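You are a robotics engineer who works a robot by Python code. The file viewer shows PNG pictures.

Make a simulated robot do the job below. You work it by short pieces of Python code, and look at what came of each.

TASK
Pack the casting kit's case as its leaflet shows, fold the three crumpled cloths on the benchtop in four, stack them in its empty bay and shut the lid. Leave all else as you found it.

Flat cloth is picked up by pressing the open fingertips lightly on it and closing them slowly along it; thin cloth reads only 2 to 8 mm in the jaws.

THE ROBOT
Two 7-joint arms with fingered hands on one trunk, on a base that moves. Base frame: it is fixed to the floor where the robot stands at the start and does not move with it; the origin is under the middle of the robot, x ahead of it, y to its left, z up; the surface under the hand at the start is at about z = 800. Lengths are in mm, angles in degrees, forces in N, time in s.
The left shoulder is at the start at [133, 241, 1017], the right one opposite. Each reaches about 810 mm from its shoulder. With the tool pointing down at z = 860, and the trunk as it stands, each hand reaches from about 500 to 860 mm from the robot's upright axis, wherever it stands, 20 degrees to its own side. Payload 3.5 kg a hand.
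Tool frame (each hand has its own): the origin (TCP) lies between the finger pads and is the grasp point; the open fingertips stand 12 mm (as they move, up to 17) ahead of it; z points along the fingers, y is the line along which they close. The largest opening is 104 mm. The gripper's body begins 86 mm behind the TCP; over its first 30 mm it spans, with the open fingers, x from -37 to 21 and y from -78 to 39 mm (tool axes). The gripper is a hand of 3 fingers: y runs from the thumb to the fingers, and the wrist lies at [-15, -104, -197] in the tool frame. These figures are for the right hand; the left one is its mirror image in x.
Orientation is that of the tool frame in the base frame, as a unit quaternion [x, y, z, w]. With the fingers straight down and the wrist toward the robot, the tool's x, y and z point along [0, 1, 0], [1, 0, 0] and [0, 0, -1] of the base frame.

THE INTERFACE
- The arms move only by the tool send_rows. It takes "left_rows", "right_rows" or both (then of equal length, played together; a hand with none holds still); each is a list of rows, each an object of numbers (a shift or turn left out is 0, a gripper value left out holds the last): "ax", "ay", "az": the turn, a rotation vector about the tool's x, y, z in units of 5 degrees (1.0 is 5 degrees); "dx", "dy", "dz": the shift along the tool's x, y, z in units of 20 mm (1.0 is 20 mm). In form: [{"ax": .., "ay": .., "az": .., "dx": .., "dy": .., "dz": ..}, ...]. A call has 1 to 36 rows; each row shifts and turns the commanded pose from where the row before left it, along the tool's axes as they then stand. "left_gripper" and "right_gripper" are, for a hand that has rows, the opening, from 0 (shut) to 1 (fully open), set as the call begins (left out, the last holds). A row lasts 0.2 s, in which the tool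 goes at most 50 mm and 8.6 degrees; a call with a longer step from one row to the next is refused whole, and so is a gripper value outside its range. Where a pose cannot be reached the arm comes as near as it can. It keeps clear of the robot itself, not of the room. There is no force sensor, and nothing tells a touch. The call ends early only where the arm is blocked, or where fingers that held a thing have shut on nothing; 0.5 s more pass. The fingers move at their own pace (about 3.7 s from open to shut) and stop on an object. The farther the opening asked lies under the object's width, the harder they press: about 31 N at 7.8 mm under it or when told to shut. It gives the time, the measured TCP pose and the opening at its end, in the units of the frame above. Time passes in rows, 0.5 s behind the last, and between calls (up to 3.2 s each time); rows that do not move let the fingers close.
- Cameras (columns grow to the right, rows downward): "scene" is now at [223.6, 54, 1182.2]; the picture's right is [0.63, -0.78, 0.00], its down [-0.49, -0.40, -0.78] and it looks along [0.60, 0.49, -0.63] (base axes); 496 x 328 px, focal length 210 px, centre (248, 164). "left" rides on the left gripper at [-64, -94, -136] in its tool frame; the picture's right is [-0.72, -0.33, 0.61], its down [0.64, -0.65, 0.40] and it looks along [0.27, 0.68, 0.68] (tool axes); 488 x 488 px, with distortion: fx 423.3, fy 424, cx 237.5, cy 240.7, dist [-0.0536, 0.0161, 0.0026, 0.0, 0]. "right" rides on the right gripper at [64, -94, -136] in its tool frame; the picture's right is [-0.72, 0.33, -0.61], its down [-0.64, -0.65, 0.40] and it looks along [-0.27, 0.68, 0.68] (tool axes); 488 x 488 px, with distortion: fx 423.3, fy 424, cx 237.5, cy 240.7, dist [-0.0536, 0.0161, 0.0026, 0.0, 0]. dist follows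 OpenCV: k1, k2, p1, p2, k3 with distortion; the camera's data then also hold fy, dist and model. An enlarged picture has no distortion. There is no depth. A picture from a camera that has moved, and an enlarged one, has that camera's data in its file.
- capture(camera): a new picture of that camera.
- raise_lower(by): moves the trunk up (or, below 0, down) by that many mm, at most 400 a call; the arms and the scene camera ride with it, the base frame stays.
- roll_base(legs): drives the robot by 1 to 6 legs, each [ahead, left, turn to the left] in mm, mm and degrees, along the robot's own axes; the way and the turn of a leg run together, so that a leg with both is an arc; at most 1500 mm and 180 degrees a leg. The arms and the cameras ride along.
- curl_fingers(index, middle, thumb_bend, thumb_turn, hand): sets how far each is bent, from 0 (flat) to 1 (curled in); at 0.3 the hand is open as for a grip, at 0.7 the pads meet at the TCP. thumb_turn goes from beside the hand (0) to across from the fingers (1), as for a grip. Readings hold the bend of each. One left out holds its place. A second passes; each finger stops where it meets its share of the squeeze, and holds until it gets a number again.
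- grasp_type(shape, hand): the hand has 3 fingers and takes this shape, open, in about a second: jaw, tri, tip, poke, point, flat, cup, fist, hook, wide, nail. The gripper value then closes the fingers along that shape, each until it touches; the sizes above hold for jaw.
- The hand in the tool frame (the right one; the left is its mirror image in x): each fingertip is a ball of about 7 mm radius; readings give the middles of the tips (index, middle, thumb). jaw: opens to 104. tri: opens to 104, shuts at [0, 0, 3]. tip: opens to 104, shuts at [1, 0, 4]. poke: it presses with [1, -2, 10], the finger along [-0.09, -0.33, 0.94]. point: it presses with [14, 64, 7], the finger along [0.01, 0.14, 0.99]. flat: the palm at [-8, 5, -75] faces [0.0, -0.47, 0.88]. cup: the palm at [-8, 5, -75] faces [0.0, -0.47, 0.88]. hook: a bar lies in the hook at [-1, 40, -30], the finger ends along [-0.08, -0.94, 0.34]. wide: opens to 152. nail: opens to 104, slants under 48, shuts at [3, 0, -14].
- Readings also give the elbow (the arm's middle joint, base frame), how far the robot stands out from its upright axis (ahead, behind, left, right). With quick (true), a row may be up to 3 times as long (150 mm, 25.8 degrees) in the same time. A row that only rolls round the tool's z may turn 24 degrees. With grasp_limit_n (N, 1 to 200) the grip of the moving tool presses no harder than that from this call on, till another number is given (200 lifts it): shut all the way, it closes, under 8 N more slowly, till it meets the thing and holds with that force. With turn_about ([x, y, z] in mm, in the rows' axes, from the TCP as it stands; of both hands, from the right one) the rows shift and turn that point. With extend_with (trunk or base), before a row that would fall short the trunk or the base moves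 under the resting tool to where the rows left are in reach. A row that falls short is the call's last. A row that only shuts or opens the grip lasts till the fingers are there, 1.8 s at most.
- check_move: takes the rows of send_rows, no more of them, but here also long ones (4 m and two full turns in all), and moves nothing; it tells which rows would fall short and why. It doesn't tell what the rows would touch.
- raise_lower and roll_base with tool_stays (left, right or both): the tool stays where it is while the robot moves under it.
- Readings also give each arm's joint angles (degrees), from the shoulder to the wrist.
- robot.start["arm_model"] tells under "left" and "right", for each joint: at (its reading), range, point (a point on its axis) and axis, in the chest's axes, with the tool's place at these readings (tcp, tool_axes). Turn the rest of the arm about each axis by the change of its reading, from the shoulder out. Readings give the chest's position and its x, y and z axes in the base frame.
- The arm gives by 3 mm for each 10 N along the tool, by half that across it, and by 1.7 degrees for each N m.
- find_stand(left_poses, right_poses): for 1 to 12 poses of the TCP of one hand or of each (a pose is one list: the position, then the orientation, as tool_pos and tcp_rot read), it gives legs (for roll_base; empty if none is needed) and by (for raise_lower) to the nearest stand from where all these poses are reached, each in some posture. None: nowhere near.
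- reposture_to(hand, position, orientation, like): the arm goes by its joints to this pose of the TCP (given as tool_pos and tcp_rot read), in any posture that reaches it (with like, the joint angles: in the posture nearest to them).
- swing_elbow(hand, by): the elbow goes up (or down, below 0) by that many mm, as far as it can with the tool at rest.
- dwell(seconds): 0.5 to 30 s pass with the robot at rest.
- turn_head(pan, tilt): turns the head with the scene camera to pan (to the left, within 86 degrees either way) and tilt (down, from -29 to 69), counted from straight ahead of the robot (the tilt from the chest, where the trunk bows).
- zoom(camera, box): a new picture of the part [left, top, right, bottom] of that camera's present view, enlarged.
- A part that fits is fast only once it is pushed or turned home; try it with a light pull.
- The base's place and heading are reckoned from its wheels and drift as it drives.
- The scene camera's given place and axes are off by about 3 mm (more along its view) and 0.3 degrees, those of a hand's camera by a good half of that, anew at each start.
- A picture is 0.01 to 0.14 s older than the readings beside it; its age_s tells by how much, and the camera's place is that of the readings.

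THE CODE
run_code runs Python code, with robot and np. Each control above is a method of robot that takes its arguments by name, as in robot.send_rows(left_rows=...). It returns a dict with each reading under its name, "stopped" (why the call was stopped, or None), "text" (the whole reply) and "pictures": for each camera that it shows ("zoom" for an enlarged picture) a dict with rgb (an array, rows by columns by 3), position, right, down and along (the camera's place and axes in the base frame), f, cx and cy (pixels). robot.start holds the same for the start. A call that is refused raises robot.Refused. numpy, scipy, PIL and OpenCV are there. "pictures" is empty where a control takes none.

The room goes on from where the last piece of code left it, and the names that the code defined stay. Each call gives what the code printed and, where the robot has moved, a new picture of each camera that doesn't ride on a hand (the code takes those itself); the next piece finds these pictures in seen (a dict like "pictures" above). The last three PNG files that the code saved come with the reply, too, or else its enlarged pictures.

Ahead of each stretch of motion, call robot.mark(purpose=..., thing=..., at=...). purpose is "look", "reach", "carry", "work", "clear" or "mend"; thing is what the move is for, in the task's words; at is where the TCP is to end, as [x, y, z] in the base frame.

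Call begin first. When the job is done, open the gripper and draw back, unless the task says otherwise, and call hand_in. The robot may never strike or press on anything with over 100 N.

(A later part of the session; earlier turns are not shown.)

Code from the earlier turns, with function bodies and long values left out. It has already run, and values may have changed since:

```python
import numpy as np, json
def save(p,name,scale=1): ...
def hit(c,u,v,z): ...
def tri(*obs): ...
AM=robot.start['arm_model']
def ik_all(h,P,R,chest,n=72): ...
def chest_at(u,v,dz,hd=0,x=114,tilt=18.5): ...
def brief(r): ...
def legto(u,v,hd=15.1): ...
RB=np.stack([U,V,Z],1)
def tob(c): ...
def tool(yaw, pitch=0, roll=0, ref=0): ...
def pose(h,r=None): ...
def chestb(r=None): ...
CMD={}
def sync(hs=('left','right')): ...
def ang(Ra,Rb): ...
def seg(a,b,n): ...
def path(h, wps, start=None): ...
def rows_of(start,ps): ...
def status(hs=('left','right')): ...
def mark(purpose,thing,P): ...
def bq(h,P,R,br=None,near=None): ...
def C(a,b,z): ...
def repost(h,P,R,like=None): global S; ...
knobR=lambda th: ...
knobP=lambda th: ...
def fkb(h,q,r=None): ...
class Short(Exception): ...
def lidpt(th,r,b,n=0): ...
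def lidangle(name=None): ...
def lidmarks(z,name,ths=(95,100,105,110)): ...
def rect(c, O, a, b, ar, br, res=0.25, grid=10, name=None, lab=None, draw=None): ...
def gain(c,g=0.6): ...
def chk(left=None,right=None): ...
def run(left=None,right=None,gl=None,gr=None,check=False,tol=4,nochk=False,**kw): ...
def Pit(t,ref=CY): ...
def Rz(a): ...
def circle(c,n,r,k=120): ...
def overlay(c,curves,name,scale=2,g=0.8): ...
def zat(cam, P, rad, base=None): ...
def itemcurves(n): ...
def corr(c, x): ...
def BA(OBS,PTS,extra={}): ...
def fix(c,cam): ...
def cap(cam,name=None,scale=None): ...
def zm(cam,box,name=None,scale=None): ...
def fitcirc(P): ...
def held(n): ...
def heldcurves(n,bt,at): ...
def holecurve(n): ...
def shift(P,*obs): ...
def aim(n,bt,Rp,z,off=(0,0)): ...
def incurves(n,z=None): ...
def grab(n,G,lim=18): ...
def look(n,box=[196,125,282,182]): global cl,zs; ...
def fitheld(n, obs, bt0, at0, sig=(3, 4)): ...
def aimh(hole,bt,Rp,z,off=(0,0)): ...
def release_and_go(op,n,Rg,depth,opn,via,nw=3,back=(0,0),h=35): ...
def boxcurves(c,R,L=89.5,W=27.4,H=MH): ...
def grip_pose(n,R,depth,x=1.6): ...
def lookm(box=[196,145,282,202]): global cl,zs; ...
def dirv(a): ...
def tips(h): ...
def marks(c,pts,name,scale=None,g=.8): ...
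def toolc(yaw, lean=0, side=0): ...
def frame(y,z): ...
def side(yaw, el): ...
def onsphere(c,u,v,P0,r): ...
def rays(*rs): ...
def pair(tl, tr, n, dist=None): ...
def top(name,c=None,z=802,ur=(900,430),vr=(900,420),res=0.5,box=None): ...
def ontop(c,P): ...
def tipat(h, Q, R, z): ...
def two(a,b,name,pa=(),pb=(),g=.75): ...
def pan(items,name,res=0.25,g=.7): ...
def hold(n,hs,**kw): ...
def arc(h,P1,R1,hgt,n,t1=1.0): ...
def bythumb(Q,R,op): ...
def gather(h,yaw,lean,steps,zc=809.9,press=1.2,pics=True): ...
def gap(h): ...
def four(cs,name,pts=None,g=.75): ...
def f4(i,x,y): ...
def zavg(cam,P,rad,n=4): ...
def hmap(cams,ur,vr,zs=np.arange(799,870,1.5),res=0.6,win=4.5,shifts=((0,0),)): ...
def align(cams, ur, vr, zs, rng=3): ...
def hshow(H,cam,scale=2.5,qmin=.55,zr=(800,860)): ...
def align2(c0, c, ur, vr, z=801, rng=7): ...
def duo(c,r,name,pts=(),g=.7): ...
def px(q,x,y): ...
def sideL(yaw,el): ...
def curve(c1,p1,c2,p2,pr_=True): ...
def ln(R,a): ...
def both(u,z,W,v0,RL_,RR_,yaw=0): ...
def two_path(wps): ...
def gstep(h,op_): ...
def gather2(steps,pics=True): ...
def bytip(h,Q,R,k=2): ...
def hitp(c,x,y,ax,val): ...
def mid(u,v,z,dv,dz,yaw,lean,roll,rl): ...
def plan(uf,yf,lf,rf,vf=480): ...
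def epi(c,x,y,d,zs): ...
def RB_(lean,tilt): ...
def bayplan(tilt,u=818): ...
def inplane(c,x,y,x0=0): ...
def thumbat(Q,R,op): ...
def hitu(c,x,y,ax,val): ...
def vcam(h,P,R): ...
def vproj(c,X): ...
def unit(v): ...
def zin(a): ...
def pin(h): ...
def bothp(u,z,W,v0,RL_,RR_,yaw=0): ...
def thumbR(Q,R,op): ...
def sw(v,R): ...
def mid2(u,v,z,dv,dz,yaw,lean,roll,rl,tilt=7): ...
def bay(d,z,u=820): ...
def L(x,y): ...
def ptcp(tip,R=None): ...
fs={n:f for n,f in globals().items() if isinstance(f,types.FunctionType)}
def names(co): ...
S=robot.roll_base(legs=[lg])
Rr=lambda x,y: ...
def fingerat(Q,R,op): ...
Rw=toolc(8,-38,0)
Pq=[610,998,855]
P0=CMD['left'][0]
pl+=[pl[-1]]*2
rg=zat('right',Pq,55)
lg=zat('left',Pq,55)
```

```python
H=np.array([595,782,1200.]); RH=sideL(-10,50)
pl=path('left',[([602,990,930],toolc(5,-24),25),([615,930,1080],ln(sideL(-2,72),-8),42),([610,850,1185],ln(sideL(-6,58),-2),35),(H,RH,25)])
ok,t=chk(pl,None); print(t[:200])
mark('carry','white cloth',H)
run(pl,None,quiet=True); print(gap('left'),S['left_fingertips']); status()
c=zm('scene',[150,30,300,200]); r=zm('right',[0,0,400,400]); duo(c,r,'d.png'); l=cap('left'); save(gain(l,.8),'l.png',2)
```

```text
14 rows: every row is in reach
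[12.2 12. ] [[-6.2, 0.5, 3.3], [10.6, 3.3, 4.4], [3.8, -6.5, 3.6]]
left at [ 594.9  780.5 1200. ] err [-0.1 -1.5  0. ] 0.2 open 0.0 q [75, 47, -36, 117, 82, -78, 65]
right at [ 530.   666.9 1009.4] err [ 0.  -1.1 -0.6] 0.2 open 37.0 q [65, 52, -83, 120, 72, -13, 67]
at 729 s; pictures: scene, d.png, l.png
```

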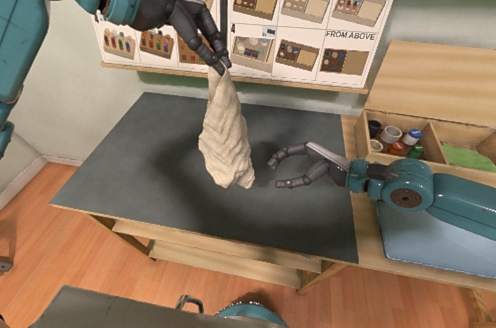

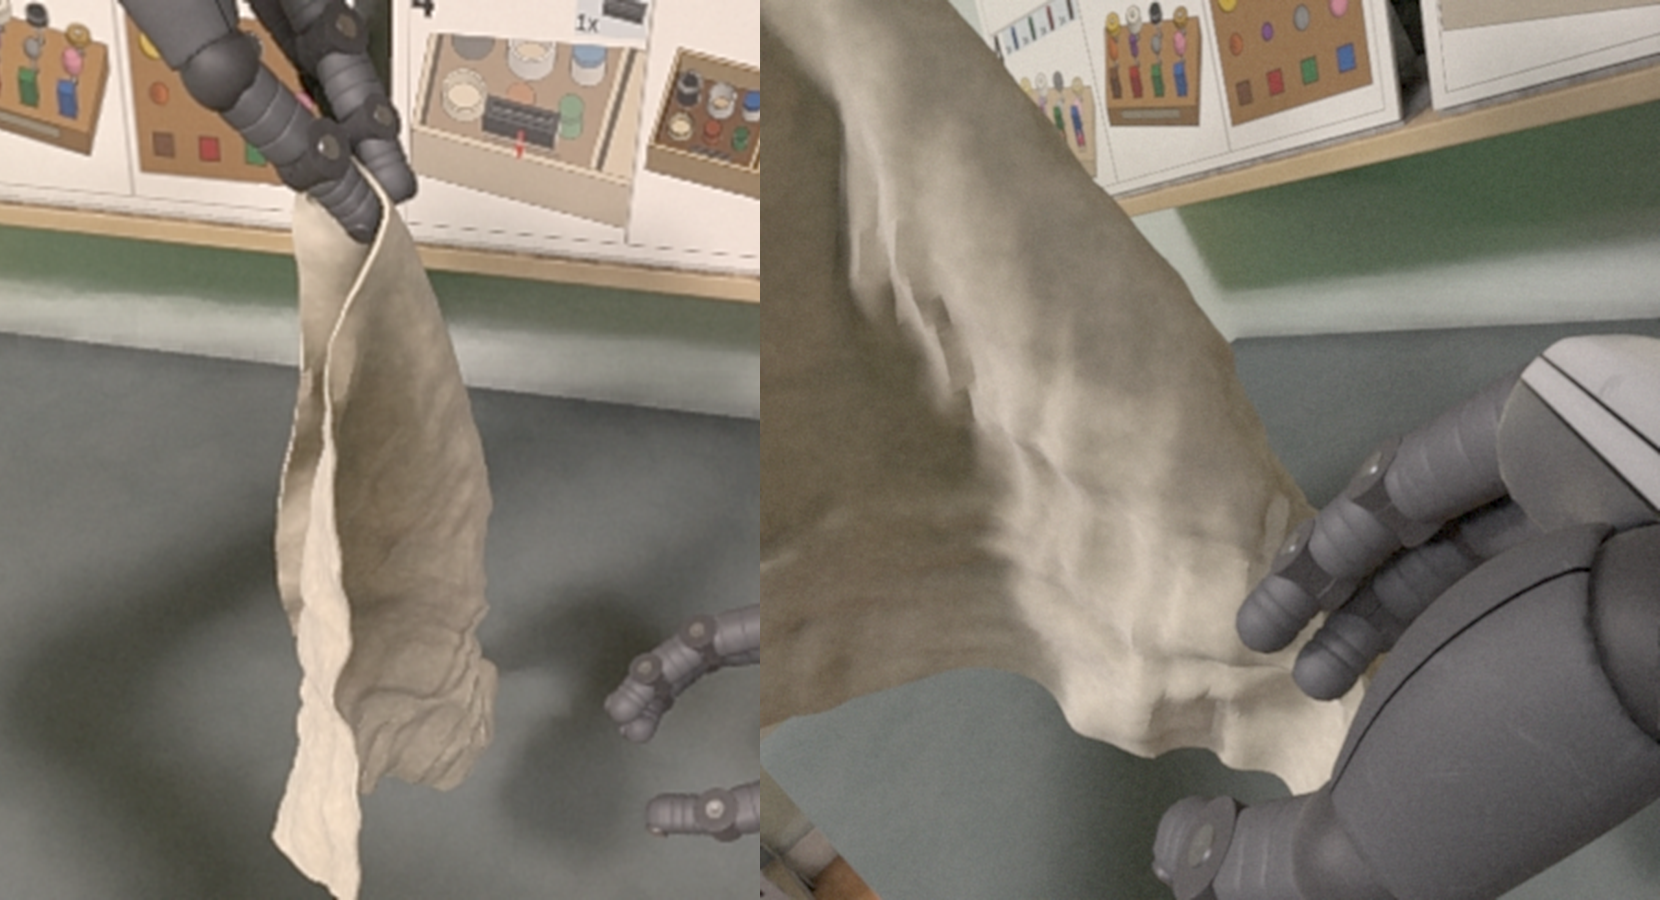

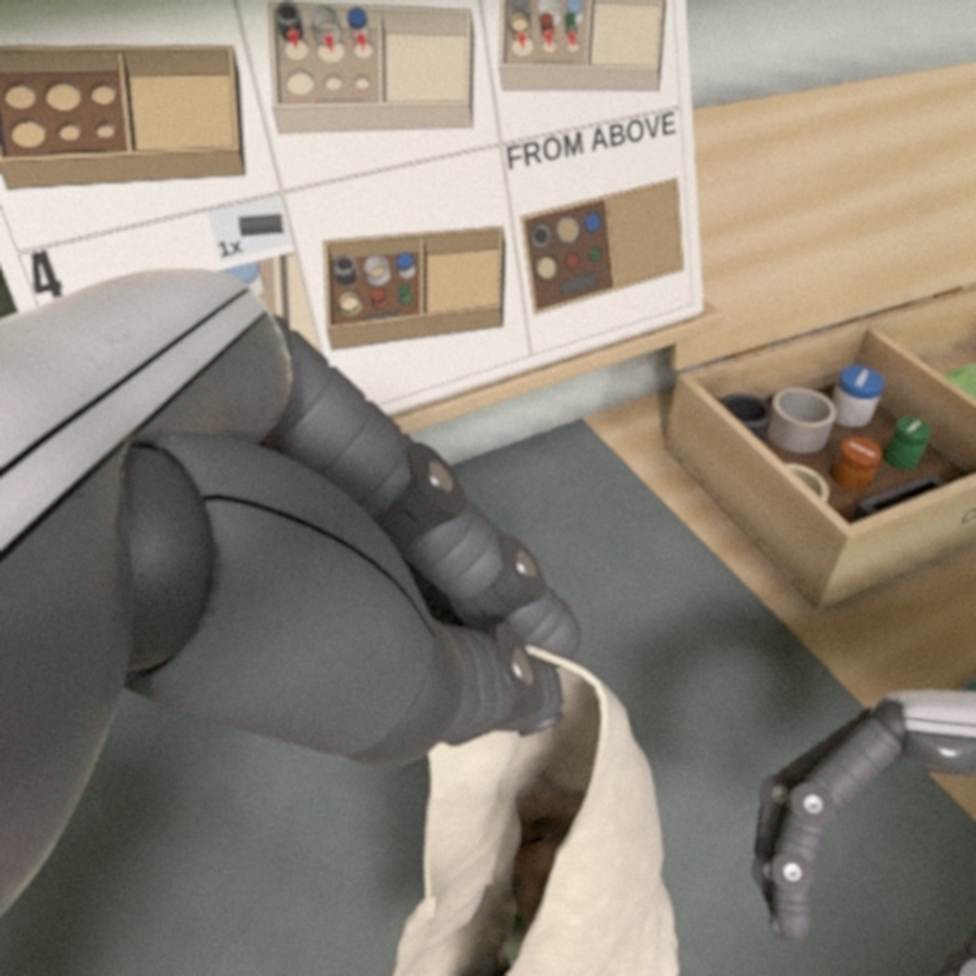

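```python
c=zm('scene',[155,50,295,230]); r=cap('right'); duo(c,r,'d.png'); print(gap('left')); l=zm('left',[150,280,400,488]); save(gain(l,.8),'l.png',2)
```

```text
[12.2 12. ]
at 732 s; pictures: d.png, l.png
```

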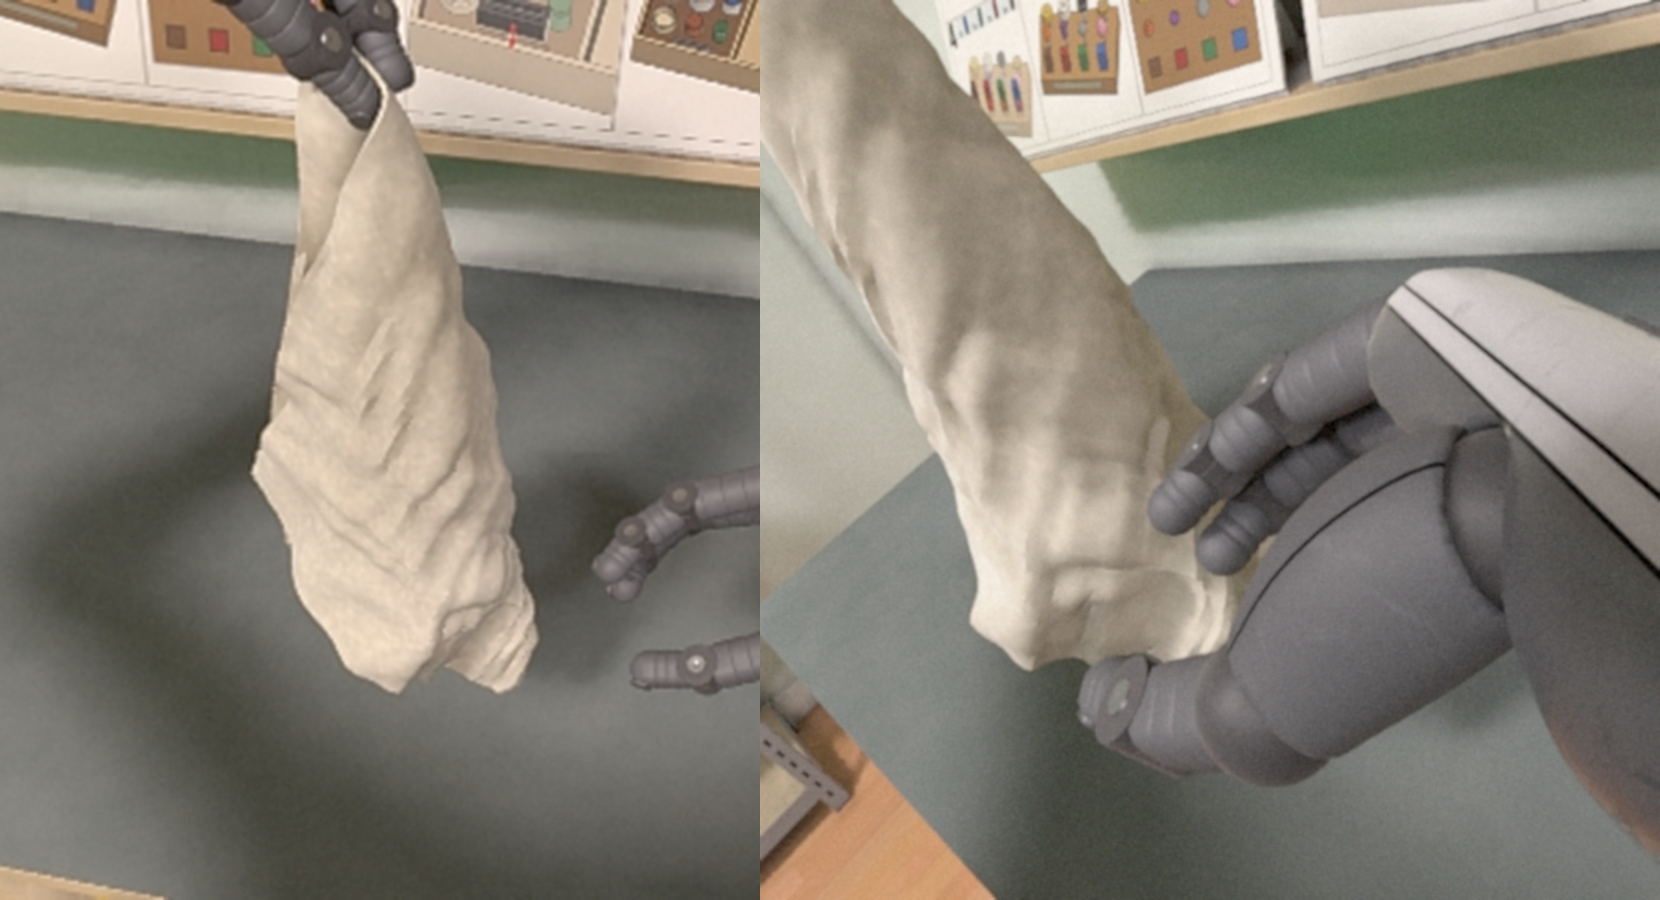

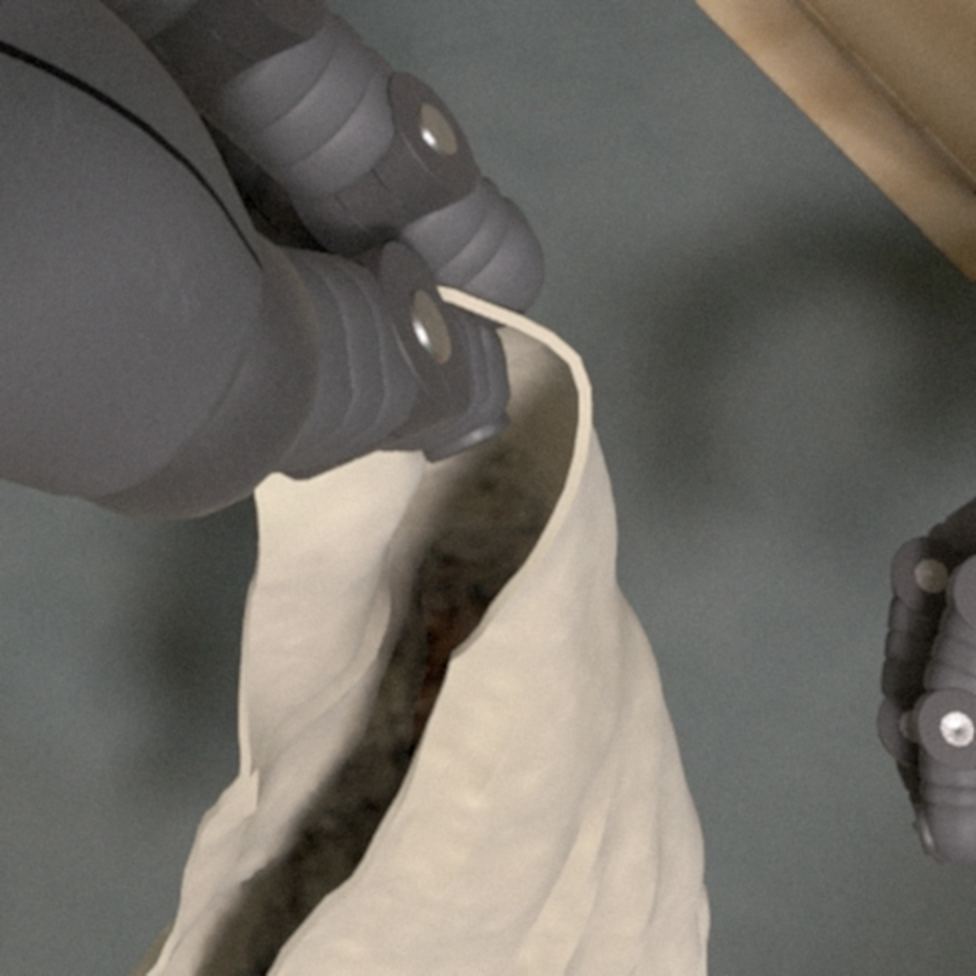

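```python
for xy in [(255,470),(292,560),(352,672),(398,692),(505,692),(537,630),(275,385)]:
    print(xy); 
    for e in epi(c,*xy,r,[850,900,950,1000,1050]): print('   ',e)
```

```text
(255, 470)
    ([720.0, 931.0, 850.0], [1185, 440])
    ([676.0, 907.0, 900.0], [1133, 429])
    ([633.0, 883.0, 950.0], [1065, 415])
    ([589.0, 859.0, 1000.0], [972, 396])
    ([545.0, 835.0, 1050.0], [839, 369])
(292, 560)
    ([649.0, 883.0, 850.0], [1166, 526])
    ([612.0, 864.0, 900.0], [1106, 517])
    ([575.0, 844.0, 950.0], [1027, 504])
    ([538.0, 825.0, 1000.0], [917, 486])
    ([501.0, 806.0, 1050.0], [759, 460])
(352, 672)
    ([574.0, 824.0, 850.0], [1152, 654])
    ([545.0, 810.0, 900.0], [1079, 647])
    ([515.0, 797.0, 950.0], [981, 637])
    ([485.0, 783.0, 1000.0], [845, 623])
    ([455.0, 769.0, 1050.0], [644, 601])
(398, 692)
    ([566.0, 794.0, 850.0], [1181, 688])
    ([537.0, 783.0, 900.0], [1104, 682])
    ([508.0, 773.0, 950.0], [1001, 673])
    ([479.0, 762.0, 1000.0], [855, 660])
    ([450.0, 751.0, 1050.0], [636, 640])
(505, 692)
    ([576.0, 733.0, 850.0], [1294, 718])
    ([546.0, 728.0, 900.0], [1213, 713])
    ([516.0, 723.0, 950.0], [1101, 705])
    ([486.0, 719.0, 1000.0], [941, 693])
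    ([456.0, 714.0, 1050.0], [695, 673])
(537, 630)
    ([622.0, 722.0, 850.0], [1372, 642])
    ([588.0, 718.0, 900.0], [1298, 634])
    ([554.0, 714.0, 950.0], [1195, 622])
    ([519.0, 710.0, 1000.0], [1049, 605])
    ([485.0, 706.0, 1050.0], [822, 577])
(275, 385)
    ([804.0, 943.0, 850.0], [1242, 365])
    ([752.0, 918.0, 900.0], [1196, 353])
    ([701.0, 893.0, 950.0], [1136, 338])
    ([649.0, 868.0, 1000.0], [1054, 318])
    ([597.0, 843.0, 1050.0], [937, 289])
at 732 s; pictures: none, as the robot has not moved
```

```python
H=np.array([600,785,1215.])
for yaw,el,le in [(35,70,-12),(30,65,-10),(35,60,-10),(40,55,-5),(30,55,-5)]:
    RH2=ln(sideL(yaw,el),le); pl=path('left',[(H,RH2,20,10)]); ok,t=chk(pl,None); print(yaw,el,le,t[:160])
    if ok: break
if ok:
    mark('work','white cloth',H)
    run(pl,None,quiet=True); S=robot.dwell(seconds=1.5); print(gap('left')); status()
    c=zm('scene',[155,45,295,225]); r=cap('right'); duo(c,r,'d.png')
```

```text
35 70 -12 10 rows: every row is in reach
[12.3 12.5]
left at [ 599.3  783.9 1215.1] err [-0.7 -1.1  0.1] 0.3 open 0.0 q [109, 36, -67, 111, 80, -105, 110]
right at [ 530.   666.8 1009.4] err [-0.  -1.2 -0.6] 0.2 open 37.0 q [65, 52, -83, 120, 72, -13, 67]
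at 738 s; pictures: scene, d.png
```

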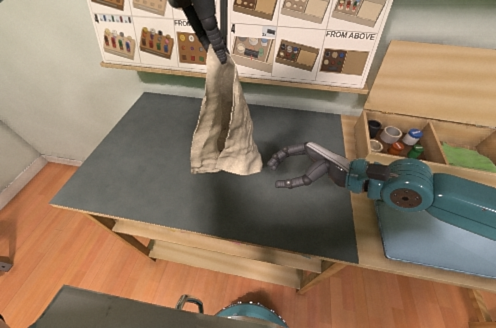

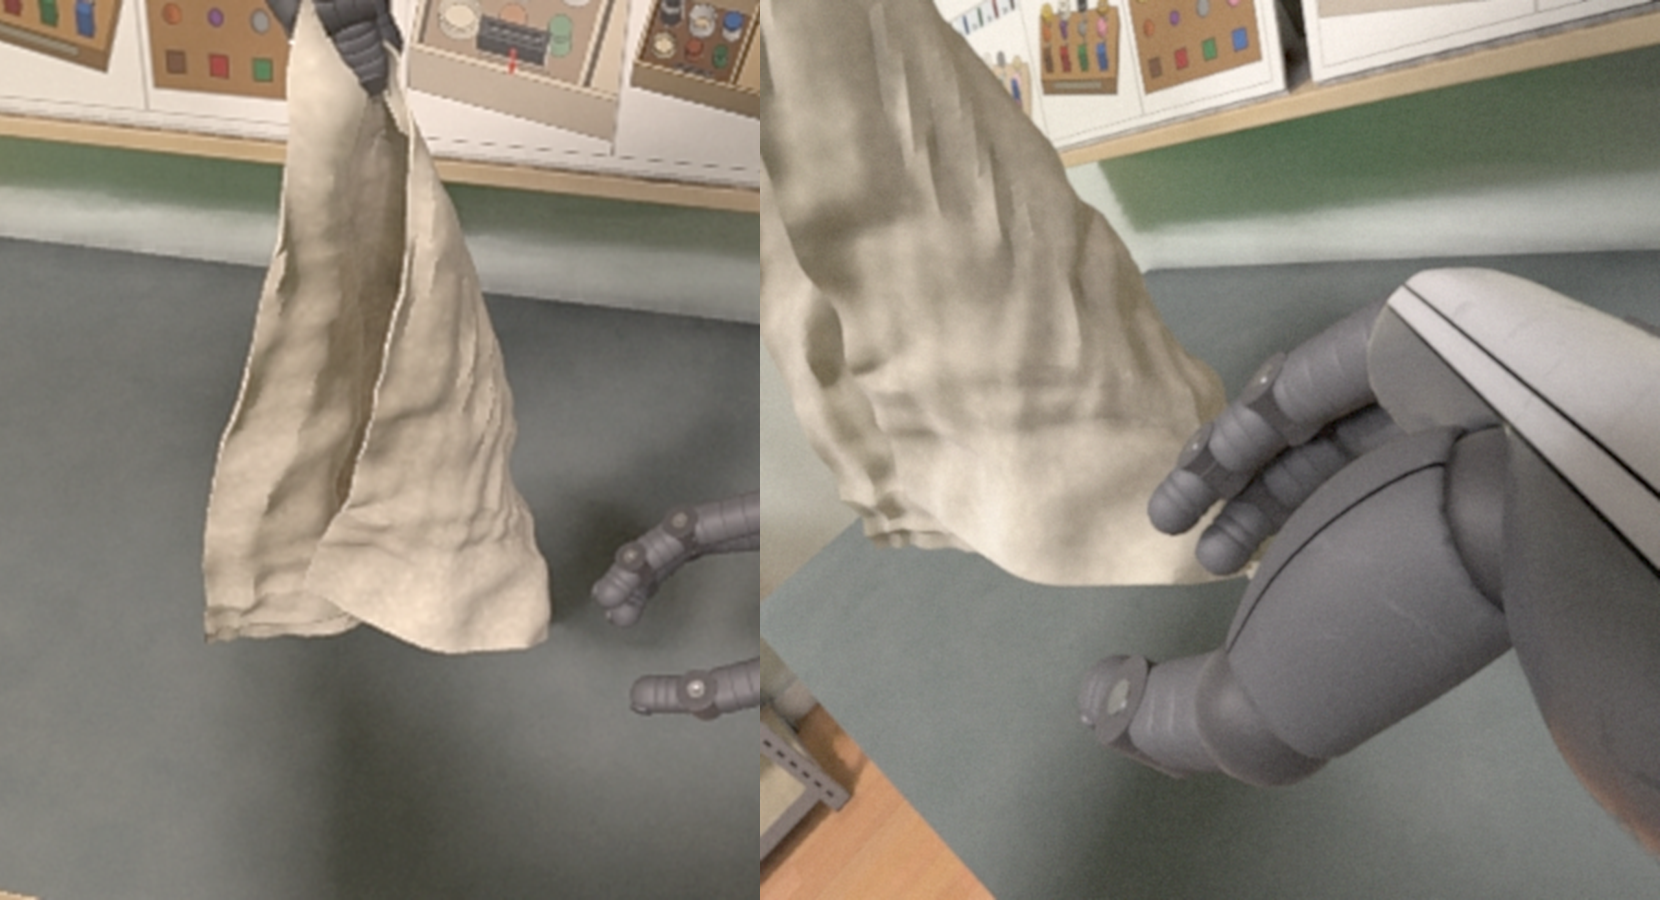

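```python
status(); print(gap('left'))
c=zm('scene',[175,90,285,195]); r=zm('right',[0,60,300,360]); duo(c,r,'d.png')
l=cap('left'); save(gain(l,.8),'l.png',2)
```

```text
left at [ 599.3  783.9 1215.1] err [-0.7 -1.1  0.1] 0.3 open 0.0 q [109, 36, -67, 111, 80, -105, 110]
right at [ 530.   666.8 1009.4] err [-0.  -1.2 -0.6] 0.2 open 37.0 q [65, 52, -83, 120, 72, -13, 67]
[12.3 12.5]
at 738 s; pictures: d.png, l.png
```

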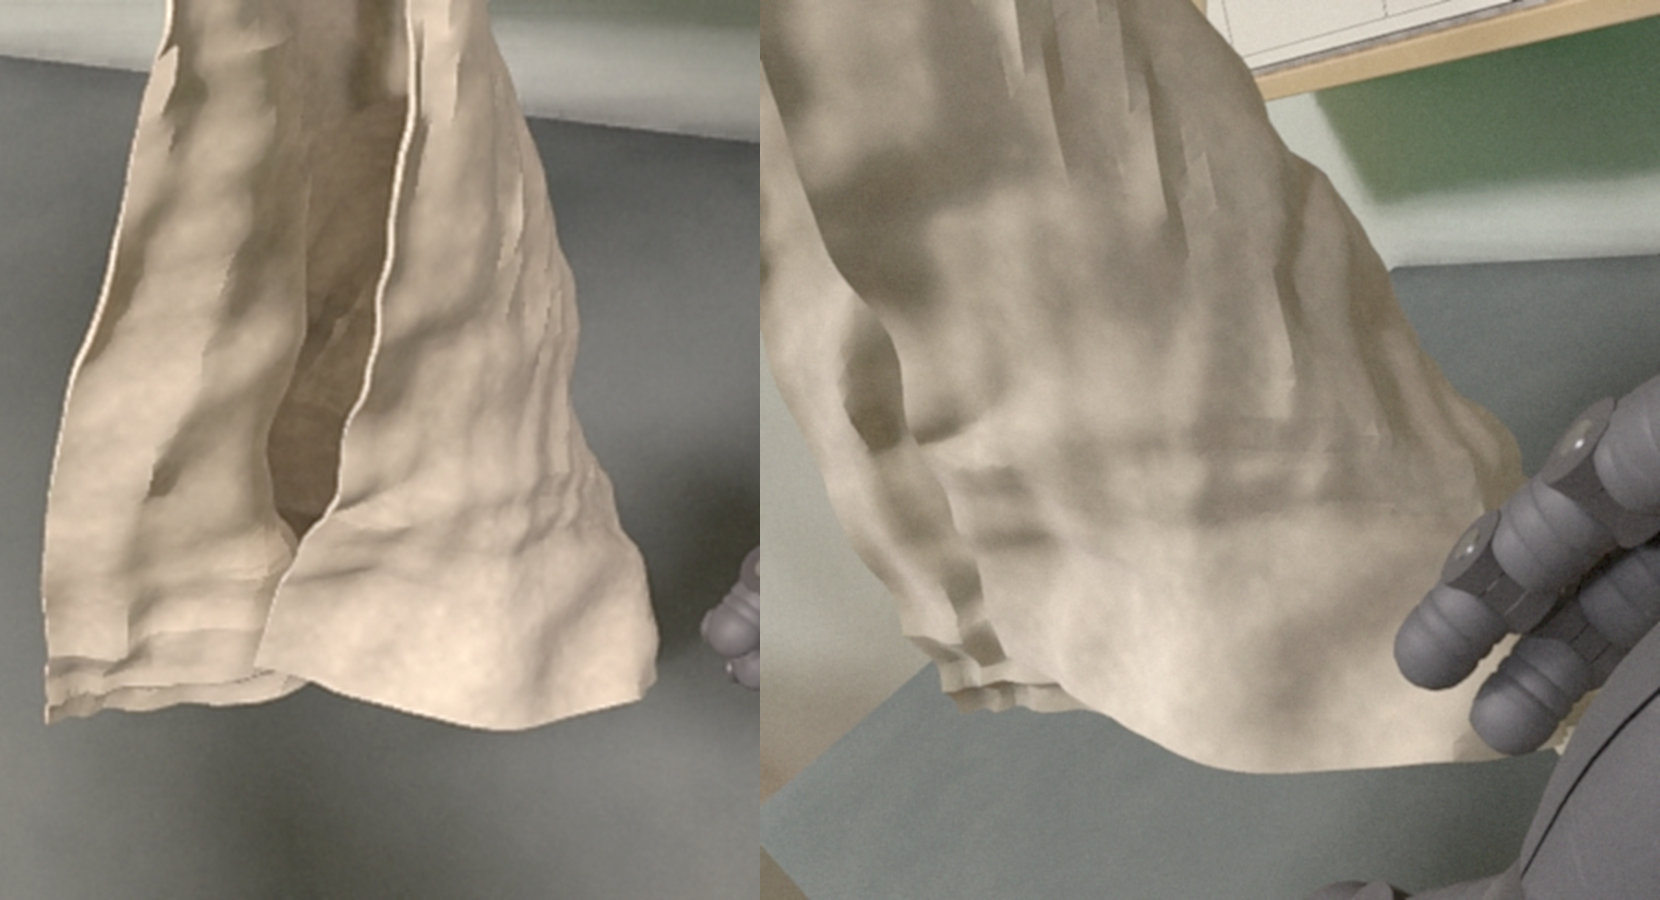

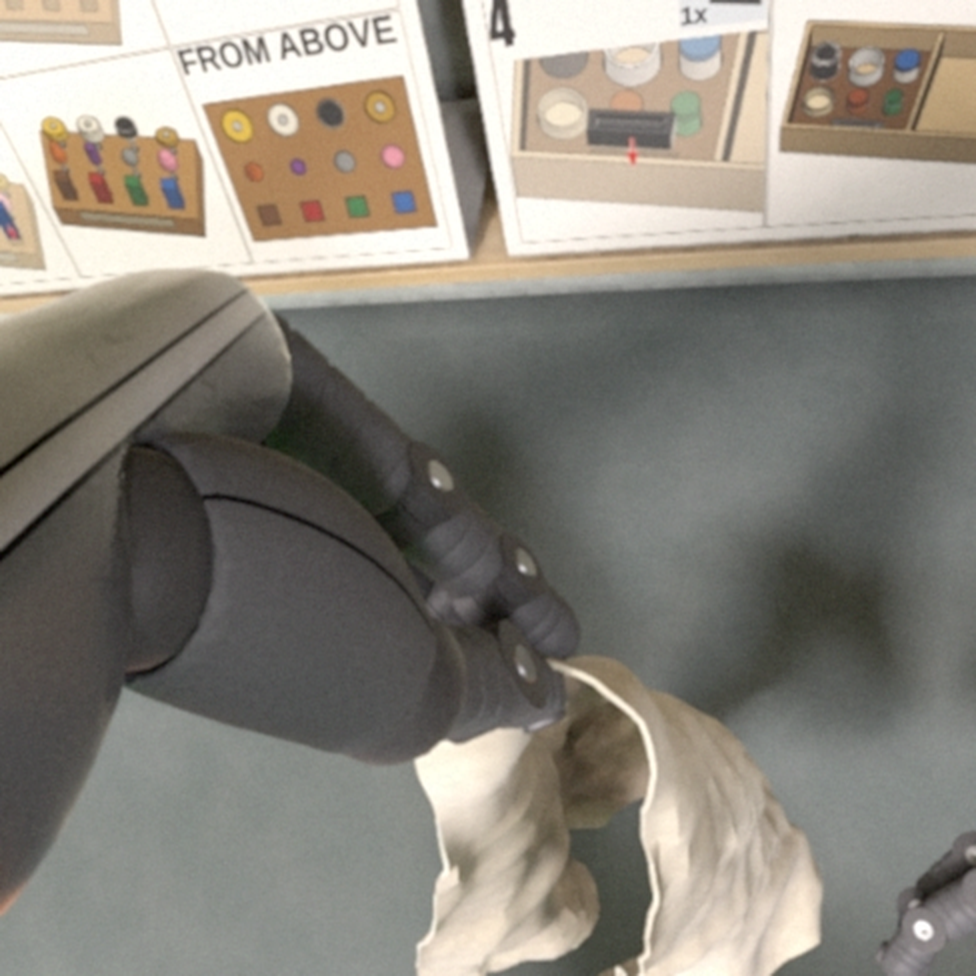

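```python
e2r=[(760,55),(800,180),(830,265),(880,320),(900,370),(905,430),(945,490),(975,570),(985,620),(1005,655),(1060,682),(1120,720),(1220,768),(1400,765),(1550,750)]
print(tri(px(c,255,668),px(r,1005,655)))
Ea=curve(c,[(412,60),(398,180),(380,290),(372,370),(345,440),(335,500),(298,548),(275,595),(258,660)],r,e2r[:10])
Eb=curve(c,[(258,670),(310,683),(380,703),(450,722),(510,730),(580,716),(640,698)],r,e2r[9:])
print('left corner',tri(px(c,47,722),px(r,960,710)))
```

```text
(array([ 522.98,  801.31, 1004.78]), [1.0, 1.0])
(412, 60) [ 560.9  766.4 1138.8] 19.4 [760.  55.]
(398, 180) [ 553.   765.  1129.3] 7.6 [760.  55.]
(380, 290) [ 544.7  765.4 1116.3] 0.1 [777. 109.]
(372, 370) [ 538.5  767.1 1098.4] 0.1 [818. 231.]
(345, 440) [ 538.3  775.1 1075.6] 0.0 [891. 347.]
(335, 500) [ 531.6  777.1 1062.1] 0.0 [905. 430.]
(298, 548) [ 531.9  788.2 1042.5] 0.1 [951. 506.]
(275, 595) [ 529.   795.  1026.6] 0.1 [975. 571.]
(258, 660) [ 523.6  800.6 1005.9] 0.0 [1005.  654.]
(258, 670) [527.1 802.7 996.5] 0.0 [1038.  671.]
(310, 683) [527.7 789.3 993.2] 0.0 [1077.  692.]
(380, 703) [528.2 771.1 987.9] 0.0 [1133.  726.]
(450, 722) [531.5 753.4 978.8] 0.0 [1213.  765.]
(510, 730) [526.6 736.1 988.2] 1.1 [1219.  768.]
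(580, 716) [527.1 717.8 996.4] 0.0 [1252.  767.]
(640, 698) [547.1 704.5 980.1] 0.0 [1415.  763.]
left corner (array([516.81, 861.6 , 974.63]), [0.9, 0.9])
at 738 s; pictures: none, as the robot has not moved
```

```python
am=robot.start['arm_model']
print(type(am),am.keys()); print(am['right'])
print([n for n in fs if 'ik' in n.lower() or 'fk' in n.lower()])
print({k:S[k] for k in S if 'chest' in k or 'joint' in k})
```

```text
<class 'dict'> dict_keys(['left', 'right'])
{'at': [153.62, -3.03, -80.86, 78.65, -83.67, 100.03, -97.09], 'range': [[-66.0, 170.0], [-23.0, 147.0], [-147.0, 147.0], [2.0, 144.0], [-164.0, 164.0], [-115.0, 115.0], [-172.0, 172.0]], 'point': [[20.0, -173.5, 0.0], [20.0, -240.5, 0.0], [60.2, -235.7, 80.9], [149.1, -196.3, 270.5], [155.8, -113.3, 313.3], [141.7, 71.7, 351.1], [187.0, 71.7, 319.9]], 'axis': [[0.0, -1.0, 0.0], [0.8958, 0.0, -0.4444], [0.4437, 0.0528, 0.8946], [-0.8807, -0.1586, 0.4462], [-0.0749, 0.977, 0.1994], [-0.5619, 0.1239, -0.8179], [0.8243, 0.0005, -0.5662]], 'slides': [False, False, False, False, False, False, False], 'tcp': [303.3, 86.9, 197.2], 'tool_axes': [[-0.0002, 1.0, 0.0007], [0.9482, -0.0001, 0.3175], [0.3175, 0.0007, -0.9482]]}
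['fk_chest', 'ik_all', 'fkb']
{'left_joint angles': [108.9, 36.2, -66.6, 111.3, 79.9, -105.3, 110.0], 'right_joint angles': [65.2, 51.7, -83.1, 119.9, 72.3, -13.4, 66.7], 'chest position': [-11.0, 688.2, 1224.2], 'chest axes': [[0.9584, 0.2621, -0.1132], [-0.2638, 0.9646, 0.0], [0.1092, 0.0299, 0.9936]]}
at 738 s; pictures: none, as the robot has not moved
```

```python
CH=chestb(None)
def sols(h,P,R,m=4):
    q,Lw=ik_all(h,P,R,CH); rg_=np.array(AM[h]['range'])
    if len(q)==0: return q
    return q[((q>rg_[:,0]+m)&(q<rg_[:,1]-m)).all(1)]
def near(h,P,R,q0=None,m=4):
    q=sols(h,P,R,m)
    if len(q)==0: return None
    q0=np.array(S[h+'_joint angles']) if q0 is None else q0
    return q[np.abs(q-q0).sum(1).argmin()]
print(near('left',*pose('left')).round(),near('right',*pose('right')).round())
for u,v in [(600,660),(680,660),(600,740),(680,740),(600,820),(680,820),(680,900)]:
    o=[]
    for le in (15,30,50):
        best=None
        for ps in range(0,140,5):
            q=sols('left',[u,v,1195],toolc(ps,le)); q=q[q[:,5]<0] if len(q) else q
            if len(q): best=ps
            elif best is not None: break
        o.append(best)
    o2=[]
    for el in (-20,0,25):
        best=None
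        for ps in range(0,-150,-5):
            q=sols('right',[u-70,v-25,1005],side(ps,el))
            if len(q): best=ps
            elif best is not None: break
        o2.append(best)
    print(u,v,'left max yaw',o,'right min yaw',o2)
```

```text
[ 108.   36.  -65.  111.   79. -106.  110.] [ 64.  51. -81. 120.  74. -15.  65.]
600 660 left max yaw [60, 45, 25] right min yaw [-100, -100, -10]
680 660 left max yaw [50, 45, 35] right min yaw [-100, -100, -90]
600 740 left max yaw [85, 65, 45] right min yaw [-85, -85, -80]
680 740 left max yaw [75, 65, 50] right min yaw [-85, -85, -80]
600 820 left max yaw [95, 85, 65] right min yaw [-65, -70, -60]
680 820 left max yaw [85, 75, 65] right min yaw [-65, -70, -65]
680 900 left max yaw [90, 85, 80] right min yaw [-40, -50, -45]
at 738 s; pictures: none, as the robot has not moved
```

```python
H=np.array([685,778,1200.])
for yaw,le in [(64,26),(60,25),(56,25),(52,25)]:
    RH3=toolc(yaw,le); pl=path('left',[(H,RH3,12,10)]); ok,t=chk(pl,None); print(yaw,le,t[:200])
    if ok: break
if ok:
    mark('work','white cloth',H)
    run(pl,None,quiet=True); print(gap('left')); status(); print((RB.T@np.array(S['left_elbow'])).round())
```

```text
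64 26 10 rows: every row is in reach
[12.5 12.3]
left at [ 685.1  777.  1199.7] err [ 0.1 -1.  -0.3] 0.1 open 0.0 q [129, -5, -116, 70, 79, -115, 120]
right at [ 530.1  666.9 1009.2] err [ 0.1 -1.1 -0.8] 0.1 open 37.0 q [65, 52, -83, 120, 72, -13, 67]
[ 446.  856. 1371.]
at 741 s; pictures: scene
```

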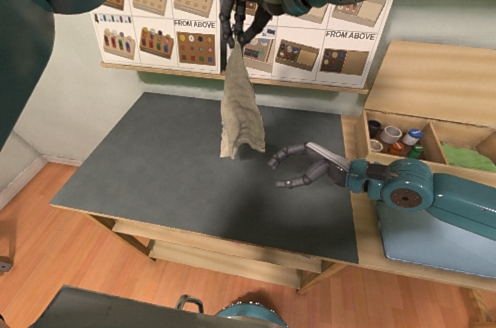

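```python
c=zat('scene',[660,770,1010],190); r=cap('right'); duo(c,r,'d.png'); l=cap('left'); save(gain(l,.8),'l.png',2)
```

```text
at 745 s; pictures: d.png, l.png
```

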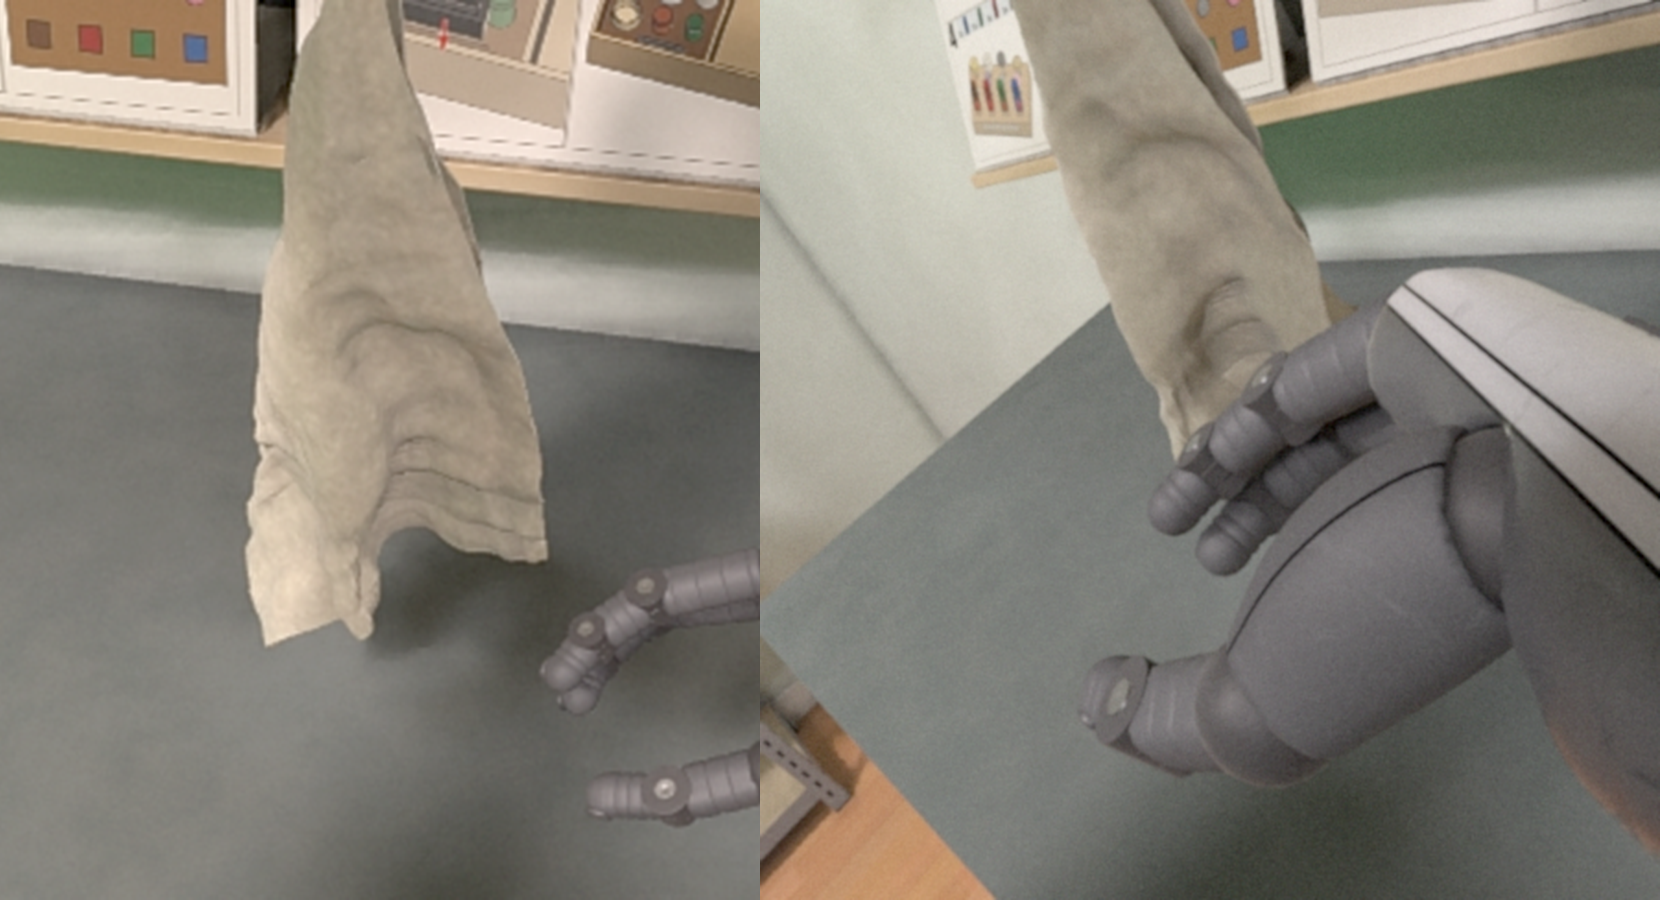

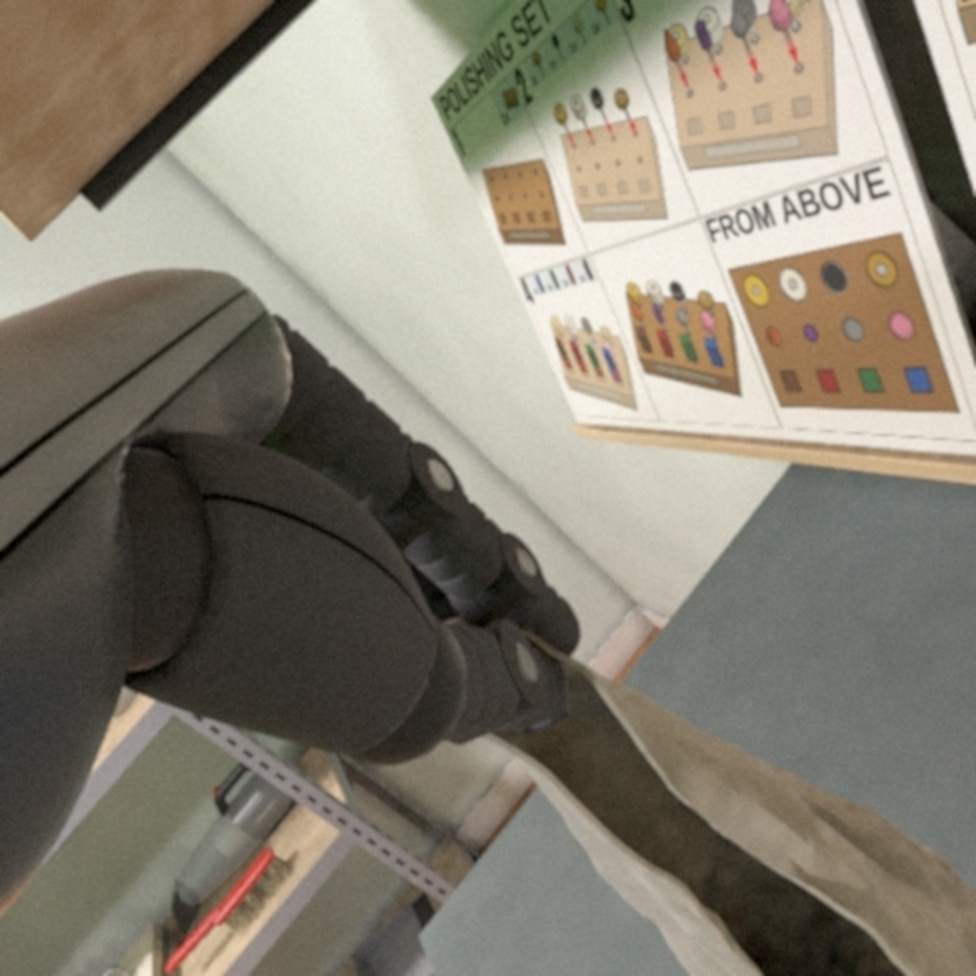

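```python
for xy in [(545,560),(265,645),(480,270),(440,160)]: print(xy,[hit(*px(c,*xy),z).round(0).tolist() for z in ((820,850,880) if xy[0]<300 else (950,975,1000,1050,1100))])
print(tri(px(c,482,275),px(r,1308,238)))
pts=[[685,778,1200],[680,700,975],[720,710,1005],[690,800,840]]
for P,R in [([640,610,1000],side(5,10)),([660,610,1010],side(0,20)),([670,600,990],side(-10,10)),([680,610,980],side(-10,0)),([690,610,1020],side(0,10))]:
    v=vcam('right',P,R); print(v['position'].round(0),[vproj(v,X) for X in pts],chk(None,path('right',[(P,R,45)]))[1][:100])
```

```text
(545, 560) [[662.0, 697.0, 950.0], [638.0, 697.0, 975.0], [615.0, 696.0, 1000.0], [568.0, 694.0, 1050.0], [520.0, 692.0, 1100.0]]
(265, 645) [[693.0, 850.0, 820.0], [670.0, 841.0, 850.0], [646.0, 832.0, 880.0]]
(480, 270) [[878.0, 759.0, 950.0], [841.0, 755.0, 975.0], [805.0, 750.0, 1000.0], [732.0, 741.0, 1050.0], [659.0, 732.0, 1100.0]]
(440, 160) [[987.0, 801.0, 950.0], [944.0, 794.0, 975.0], [902.0, 787.0, 1000.0], [816.0, 772.0, 1050.0], [730.0, 758.0, 1100.0]]
(array([ 722.09,  745.4 , 1021.98]), [27.2, 27.2])
[ 557.  479. 1087.] [[-161, 66], [178, 311], [168, 239], [214, 407]] 3 rows: every row is in reach
[ 566.  504. 1117.] [[-261, 27], [142, 342], [135, 263], [157, 429]] 4 rows: every row is in reach
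[ 556.  495. 1077.] [[-348, 126], [108, 380], [91, 301], [156, 492]] 4 rows: every row is in reach
[ 564.  492. 1044.] [[-311, 192], [121, 397], [102, 317], [201, 520]] 5 rows: every row is in reach
[ 596.  487. 1107.] [[-252, 156], [154, 412], [141, 327], [196, 491]] 4 rows: every row is in reach
at 745 s; pictures: scene
```

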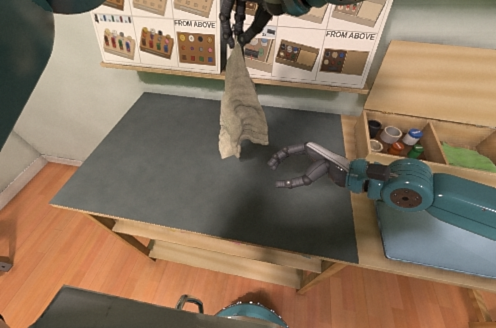

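```python
RH3=toolc(50,25)
pl=path('left',[(H,RH3,12,7)]); pr=path('right',[([560,625,1008],side(8,18),30,3),([610,615,1005],side(-10,10),30,4)])
ok,t=chk(pl,pr); print(t[:200])
mark('reach','white cloth',[670,715,1015])
run(pl,pr,quiet=True); S=robot.dwell(seconds=1.5); status(); print(gap('left'))
c=zat('scene',[660,750,1010],150); r=zat('right',[660,740,1020],150); duo(c,r,'d.png')
```

```text
7 rows: every row is in reach
left at [ 685.   776.5 1199.6] err [ 0.  -1.5 -0.4] 0.2 open 0.0 q [132, 3, -115, 85, 75, -107, 118]
right at [ 609.9  614.8 1005.5] err [-0.1 -0.2  0.5] 0.1 open 37.0 q [19, 38, -36, 119, 30, -20, 94]
[12.1 12.4]
at 749 s; pictures: scene, d.png
```

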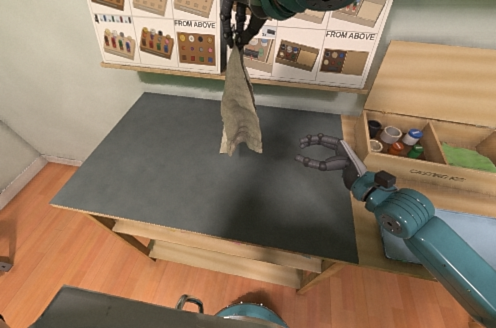

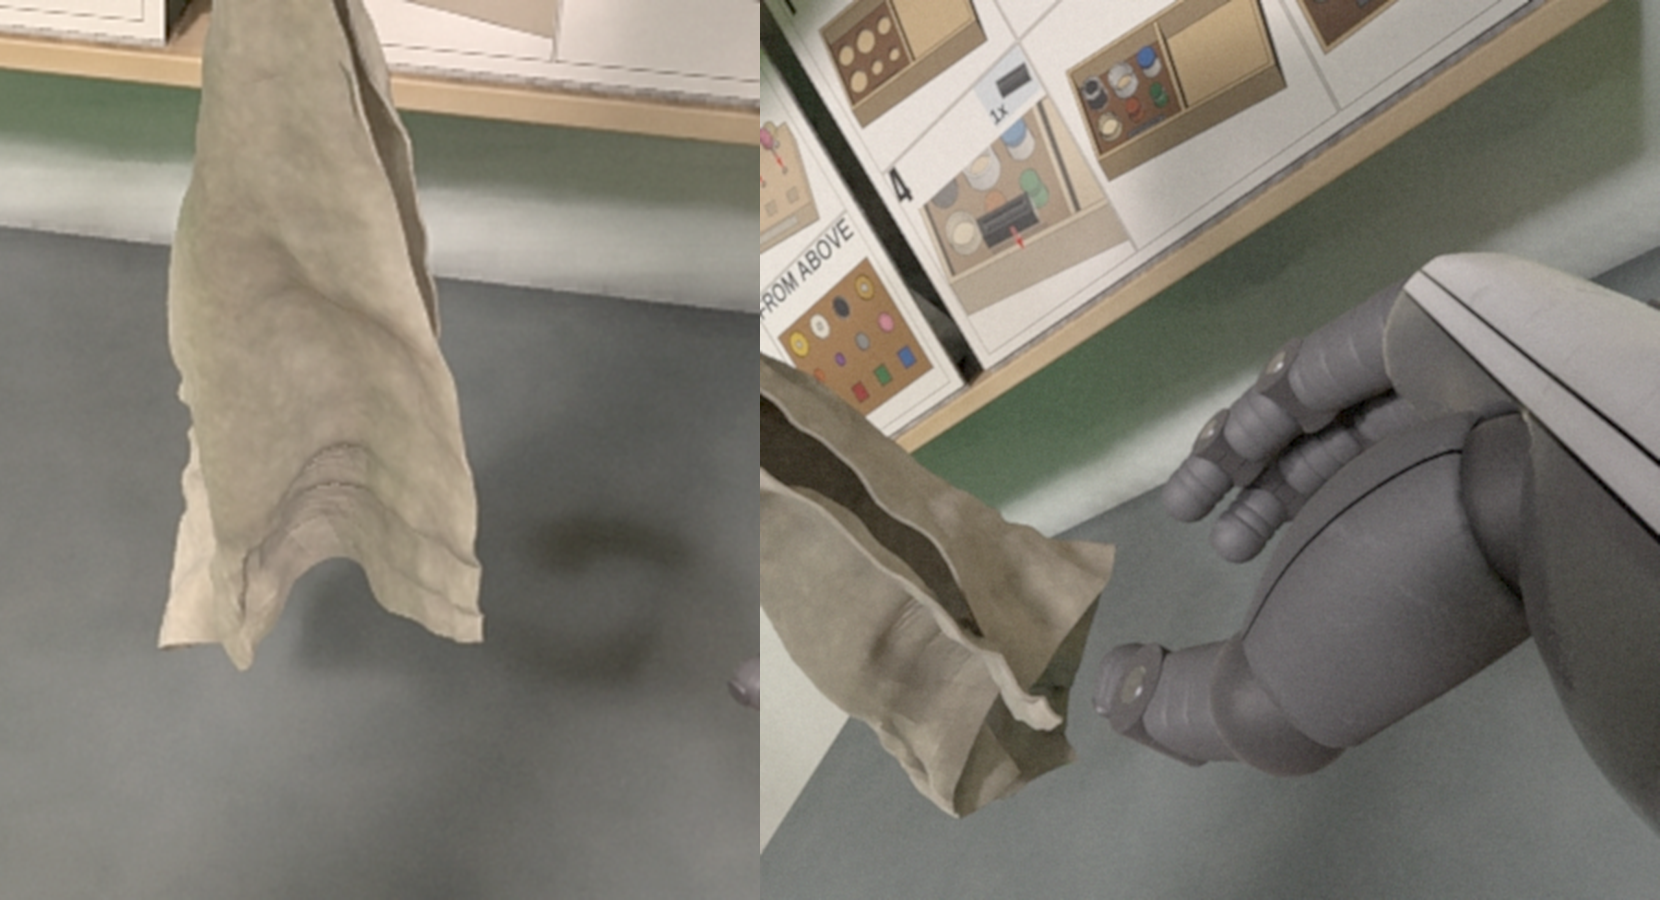

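```python
rz=zat('right',[655,725,1005],70); cz=zat('scene',[665,735,1030],100); duo(cz,rz,'d2.png',g=.6)
print('C edge'); EC=curve(c,[(400,235),(440,345),(465,450),(477,540),(481,600),(483,640)],r,[(760,470),(800,495),(850,530),(900,575),(950,625),(995,665),(1020,695),(1060,720)])
print('edge 2'); E2=curve(c,[(408,140),(418,210),(430,280),(440,330)],r,[(762,390),(800,430),(850,470),(875,500),(910,535),(940,570),(965,605),(980,635)])
print('bend',[hit(*px(r,1113,547),z).round(0).tolist() for z in (950,970,990,1010)])
print('edge2 end',[hit(*px(r,980,635),z).round(0).tolist() for z in (990,1005,1020)])
```

```text
C edge
(400, 235) [ 661.5  749.4 1080.3] 8.7 [760. 470.]
(440, 345) [ 643.1  730.3 1066.6] 0.0 [787. 487.]
(465, 450) [ 638.4  720.7 1030.6] 0.0 [889. 565.]
(477, 540) [631.5 714.4 998.7] 0.0 [967. 641.]
(481, 600) [626.6 711.3 975.6] 0.0 [1020.  695.]
(483, 640) [626.2 709.4 958.4] 1.6 [1060.  720.]
edge 2
(408, 140) [ 686.   751.4 1097.4] 8.0 [762. 390.]
(418, 210) [ 672.4  742.2 1091.6] 0.2 [762. 390.]
(430, 280) [ 666.5  737.1 1071.9] 0.0 [808. 437.]
(440, 330) [ 664.4  733.2 1055.3] 0.0 [851. 471.]
bend [[726.0, 735.0, 950.0], [693.0, 703.0, 970.0], [660.0, 671.0, 990.0], [628.0, 639.0, 1010.0]]
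edge2 end [[645.0, 727.0, 990.0], [622.0, 695.0, 1005.0], [600.0, 662.0, 1020.0]]
at 749 s; pictures: d2.png
```

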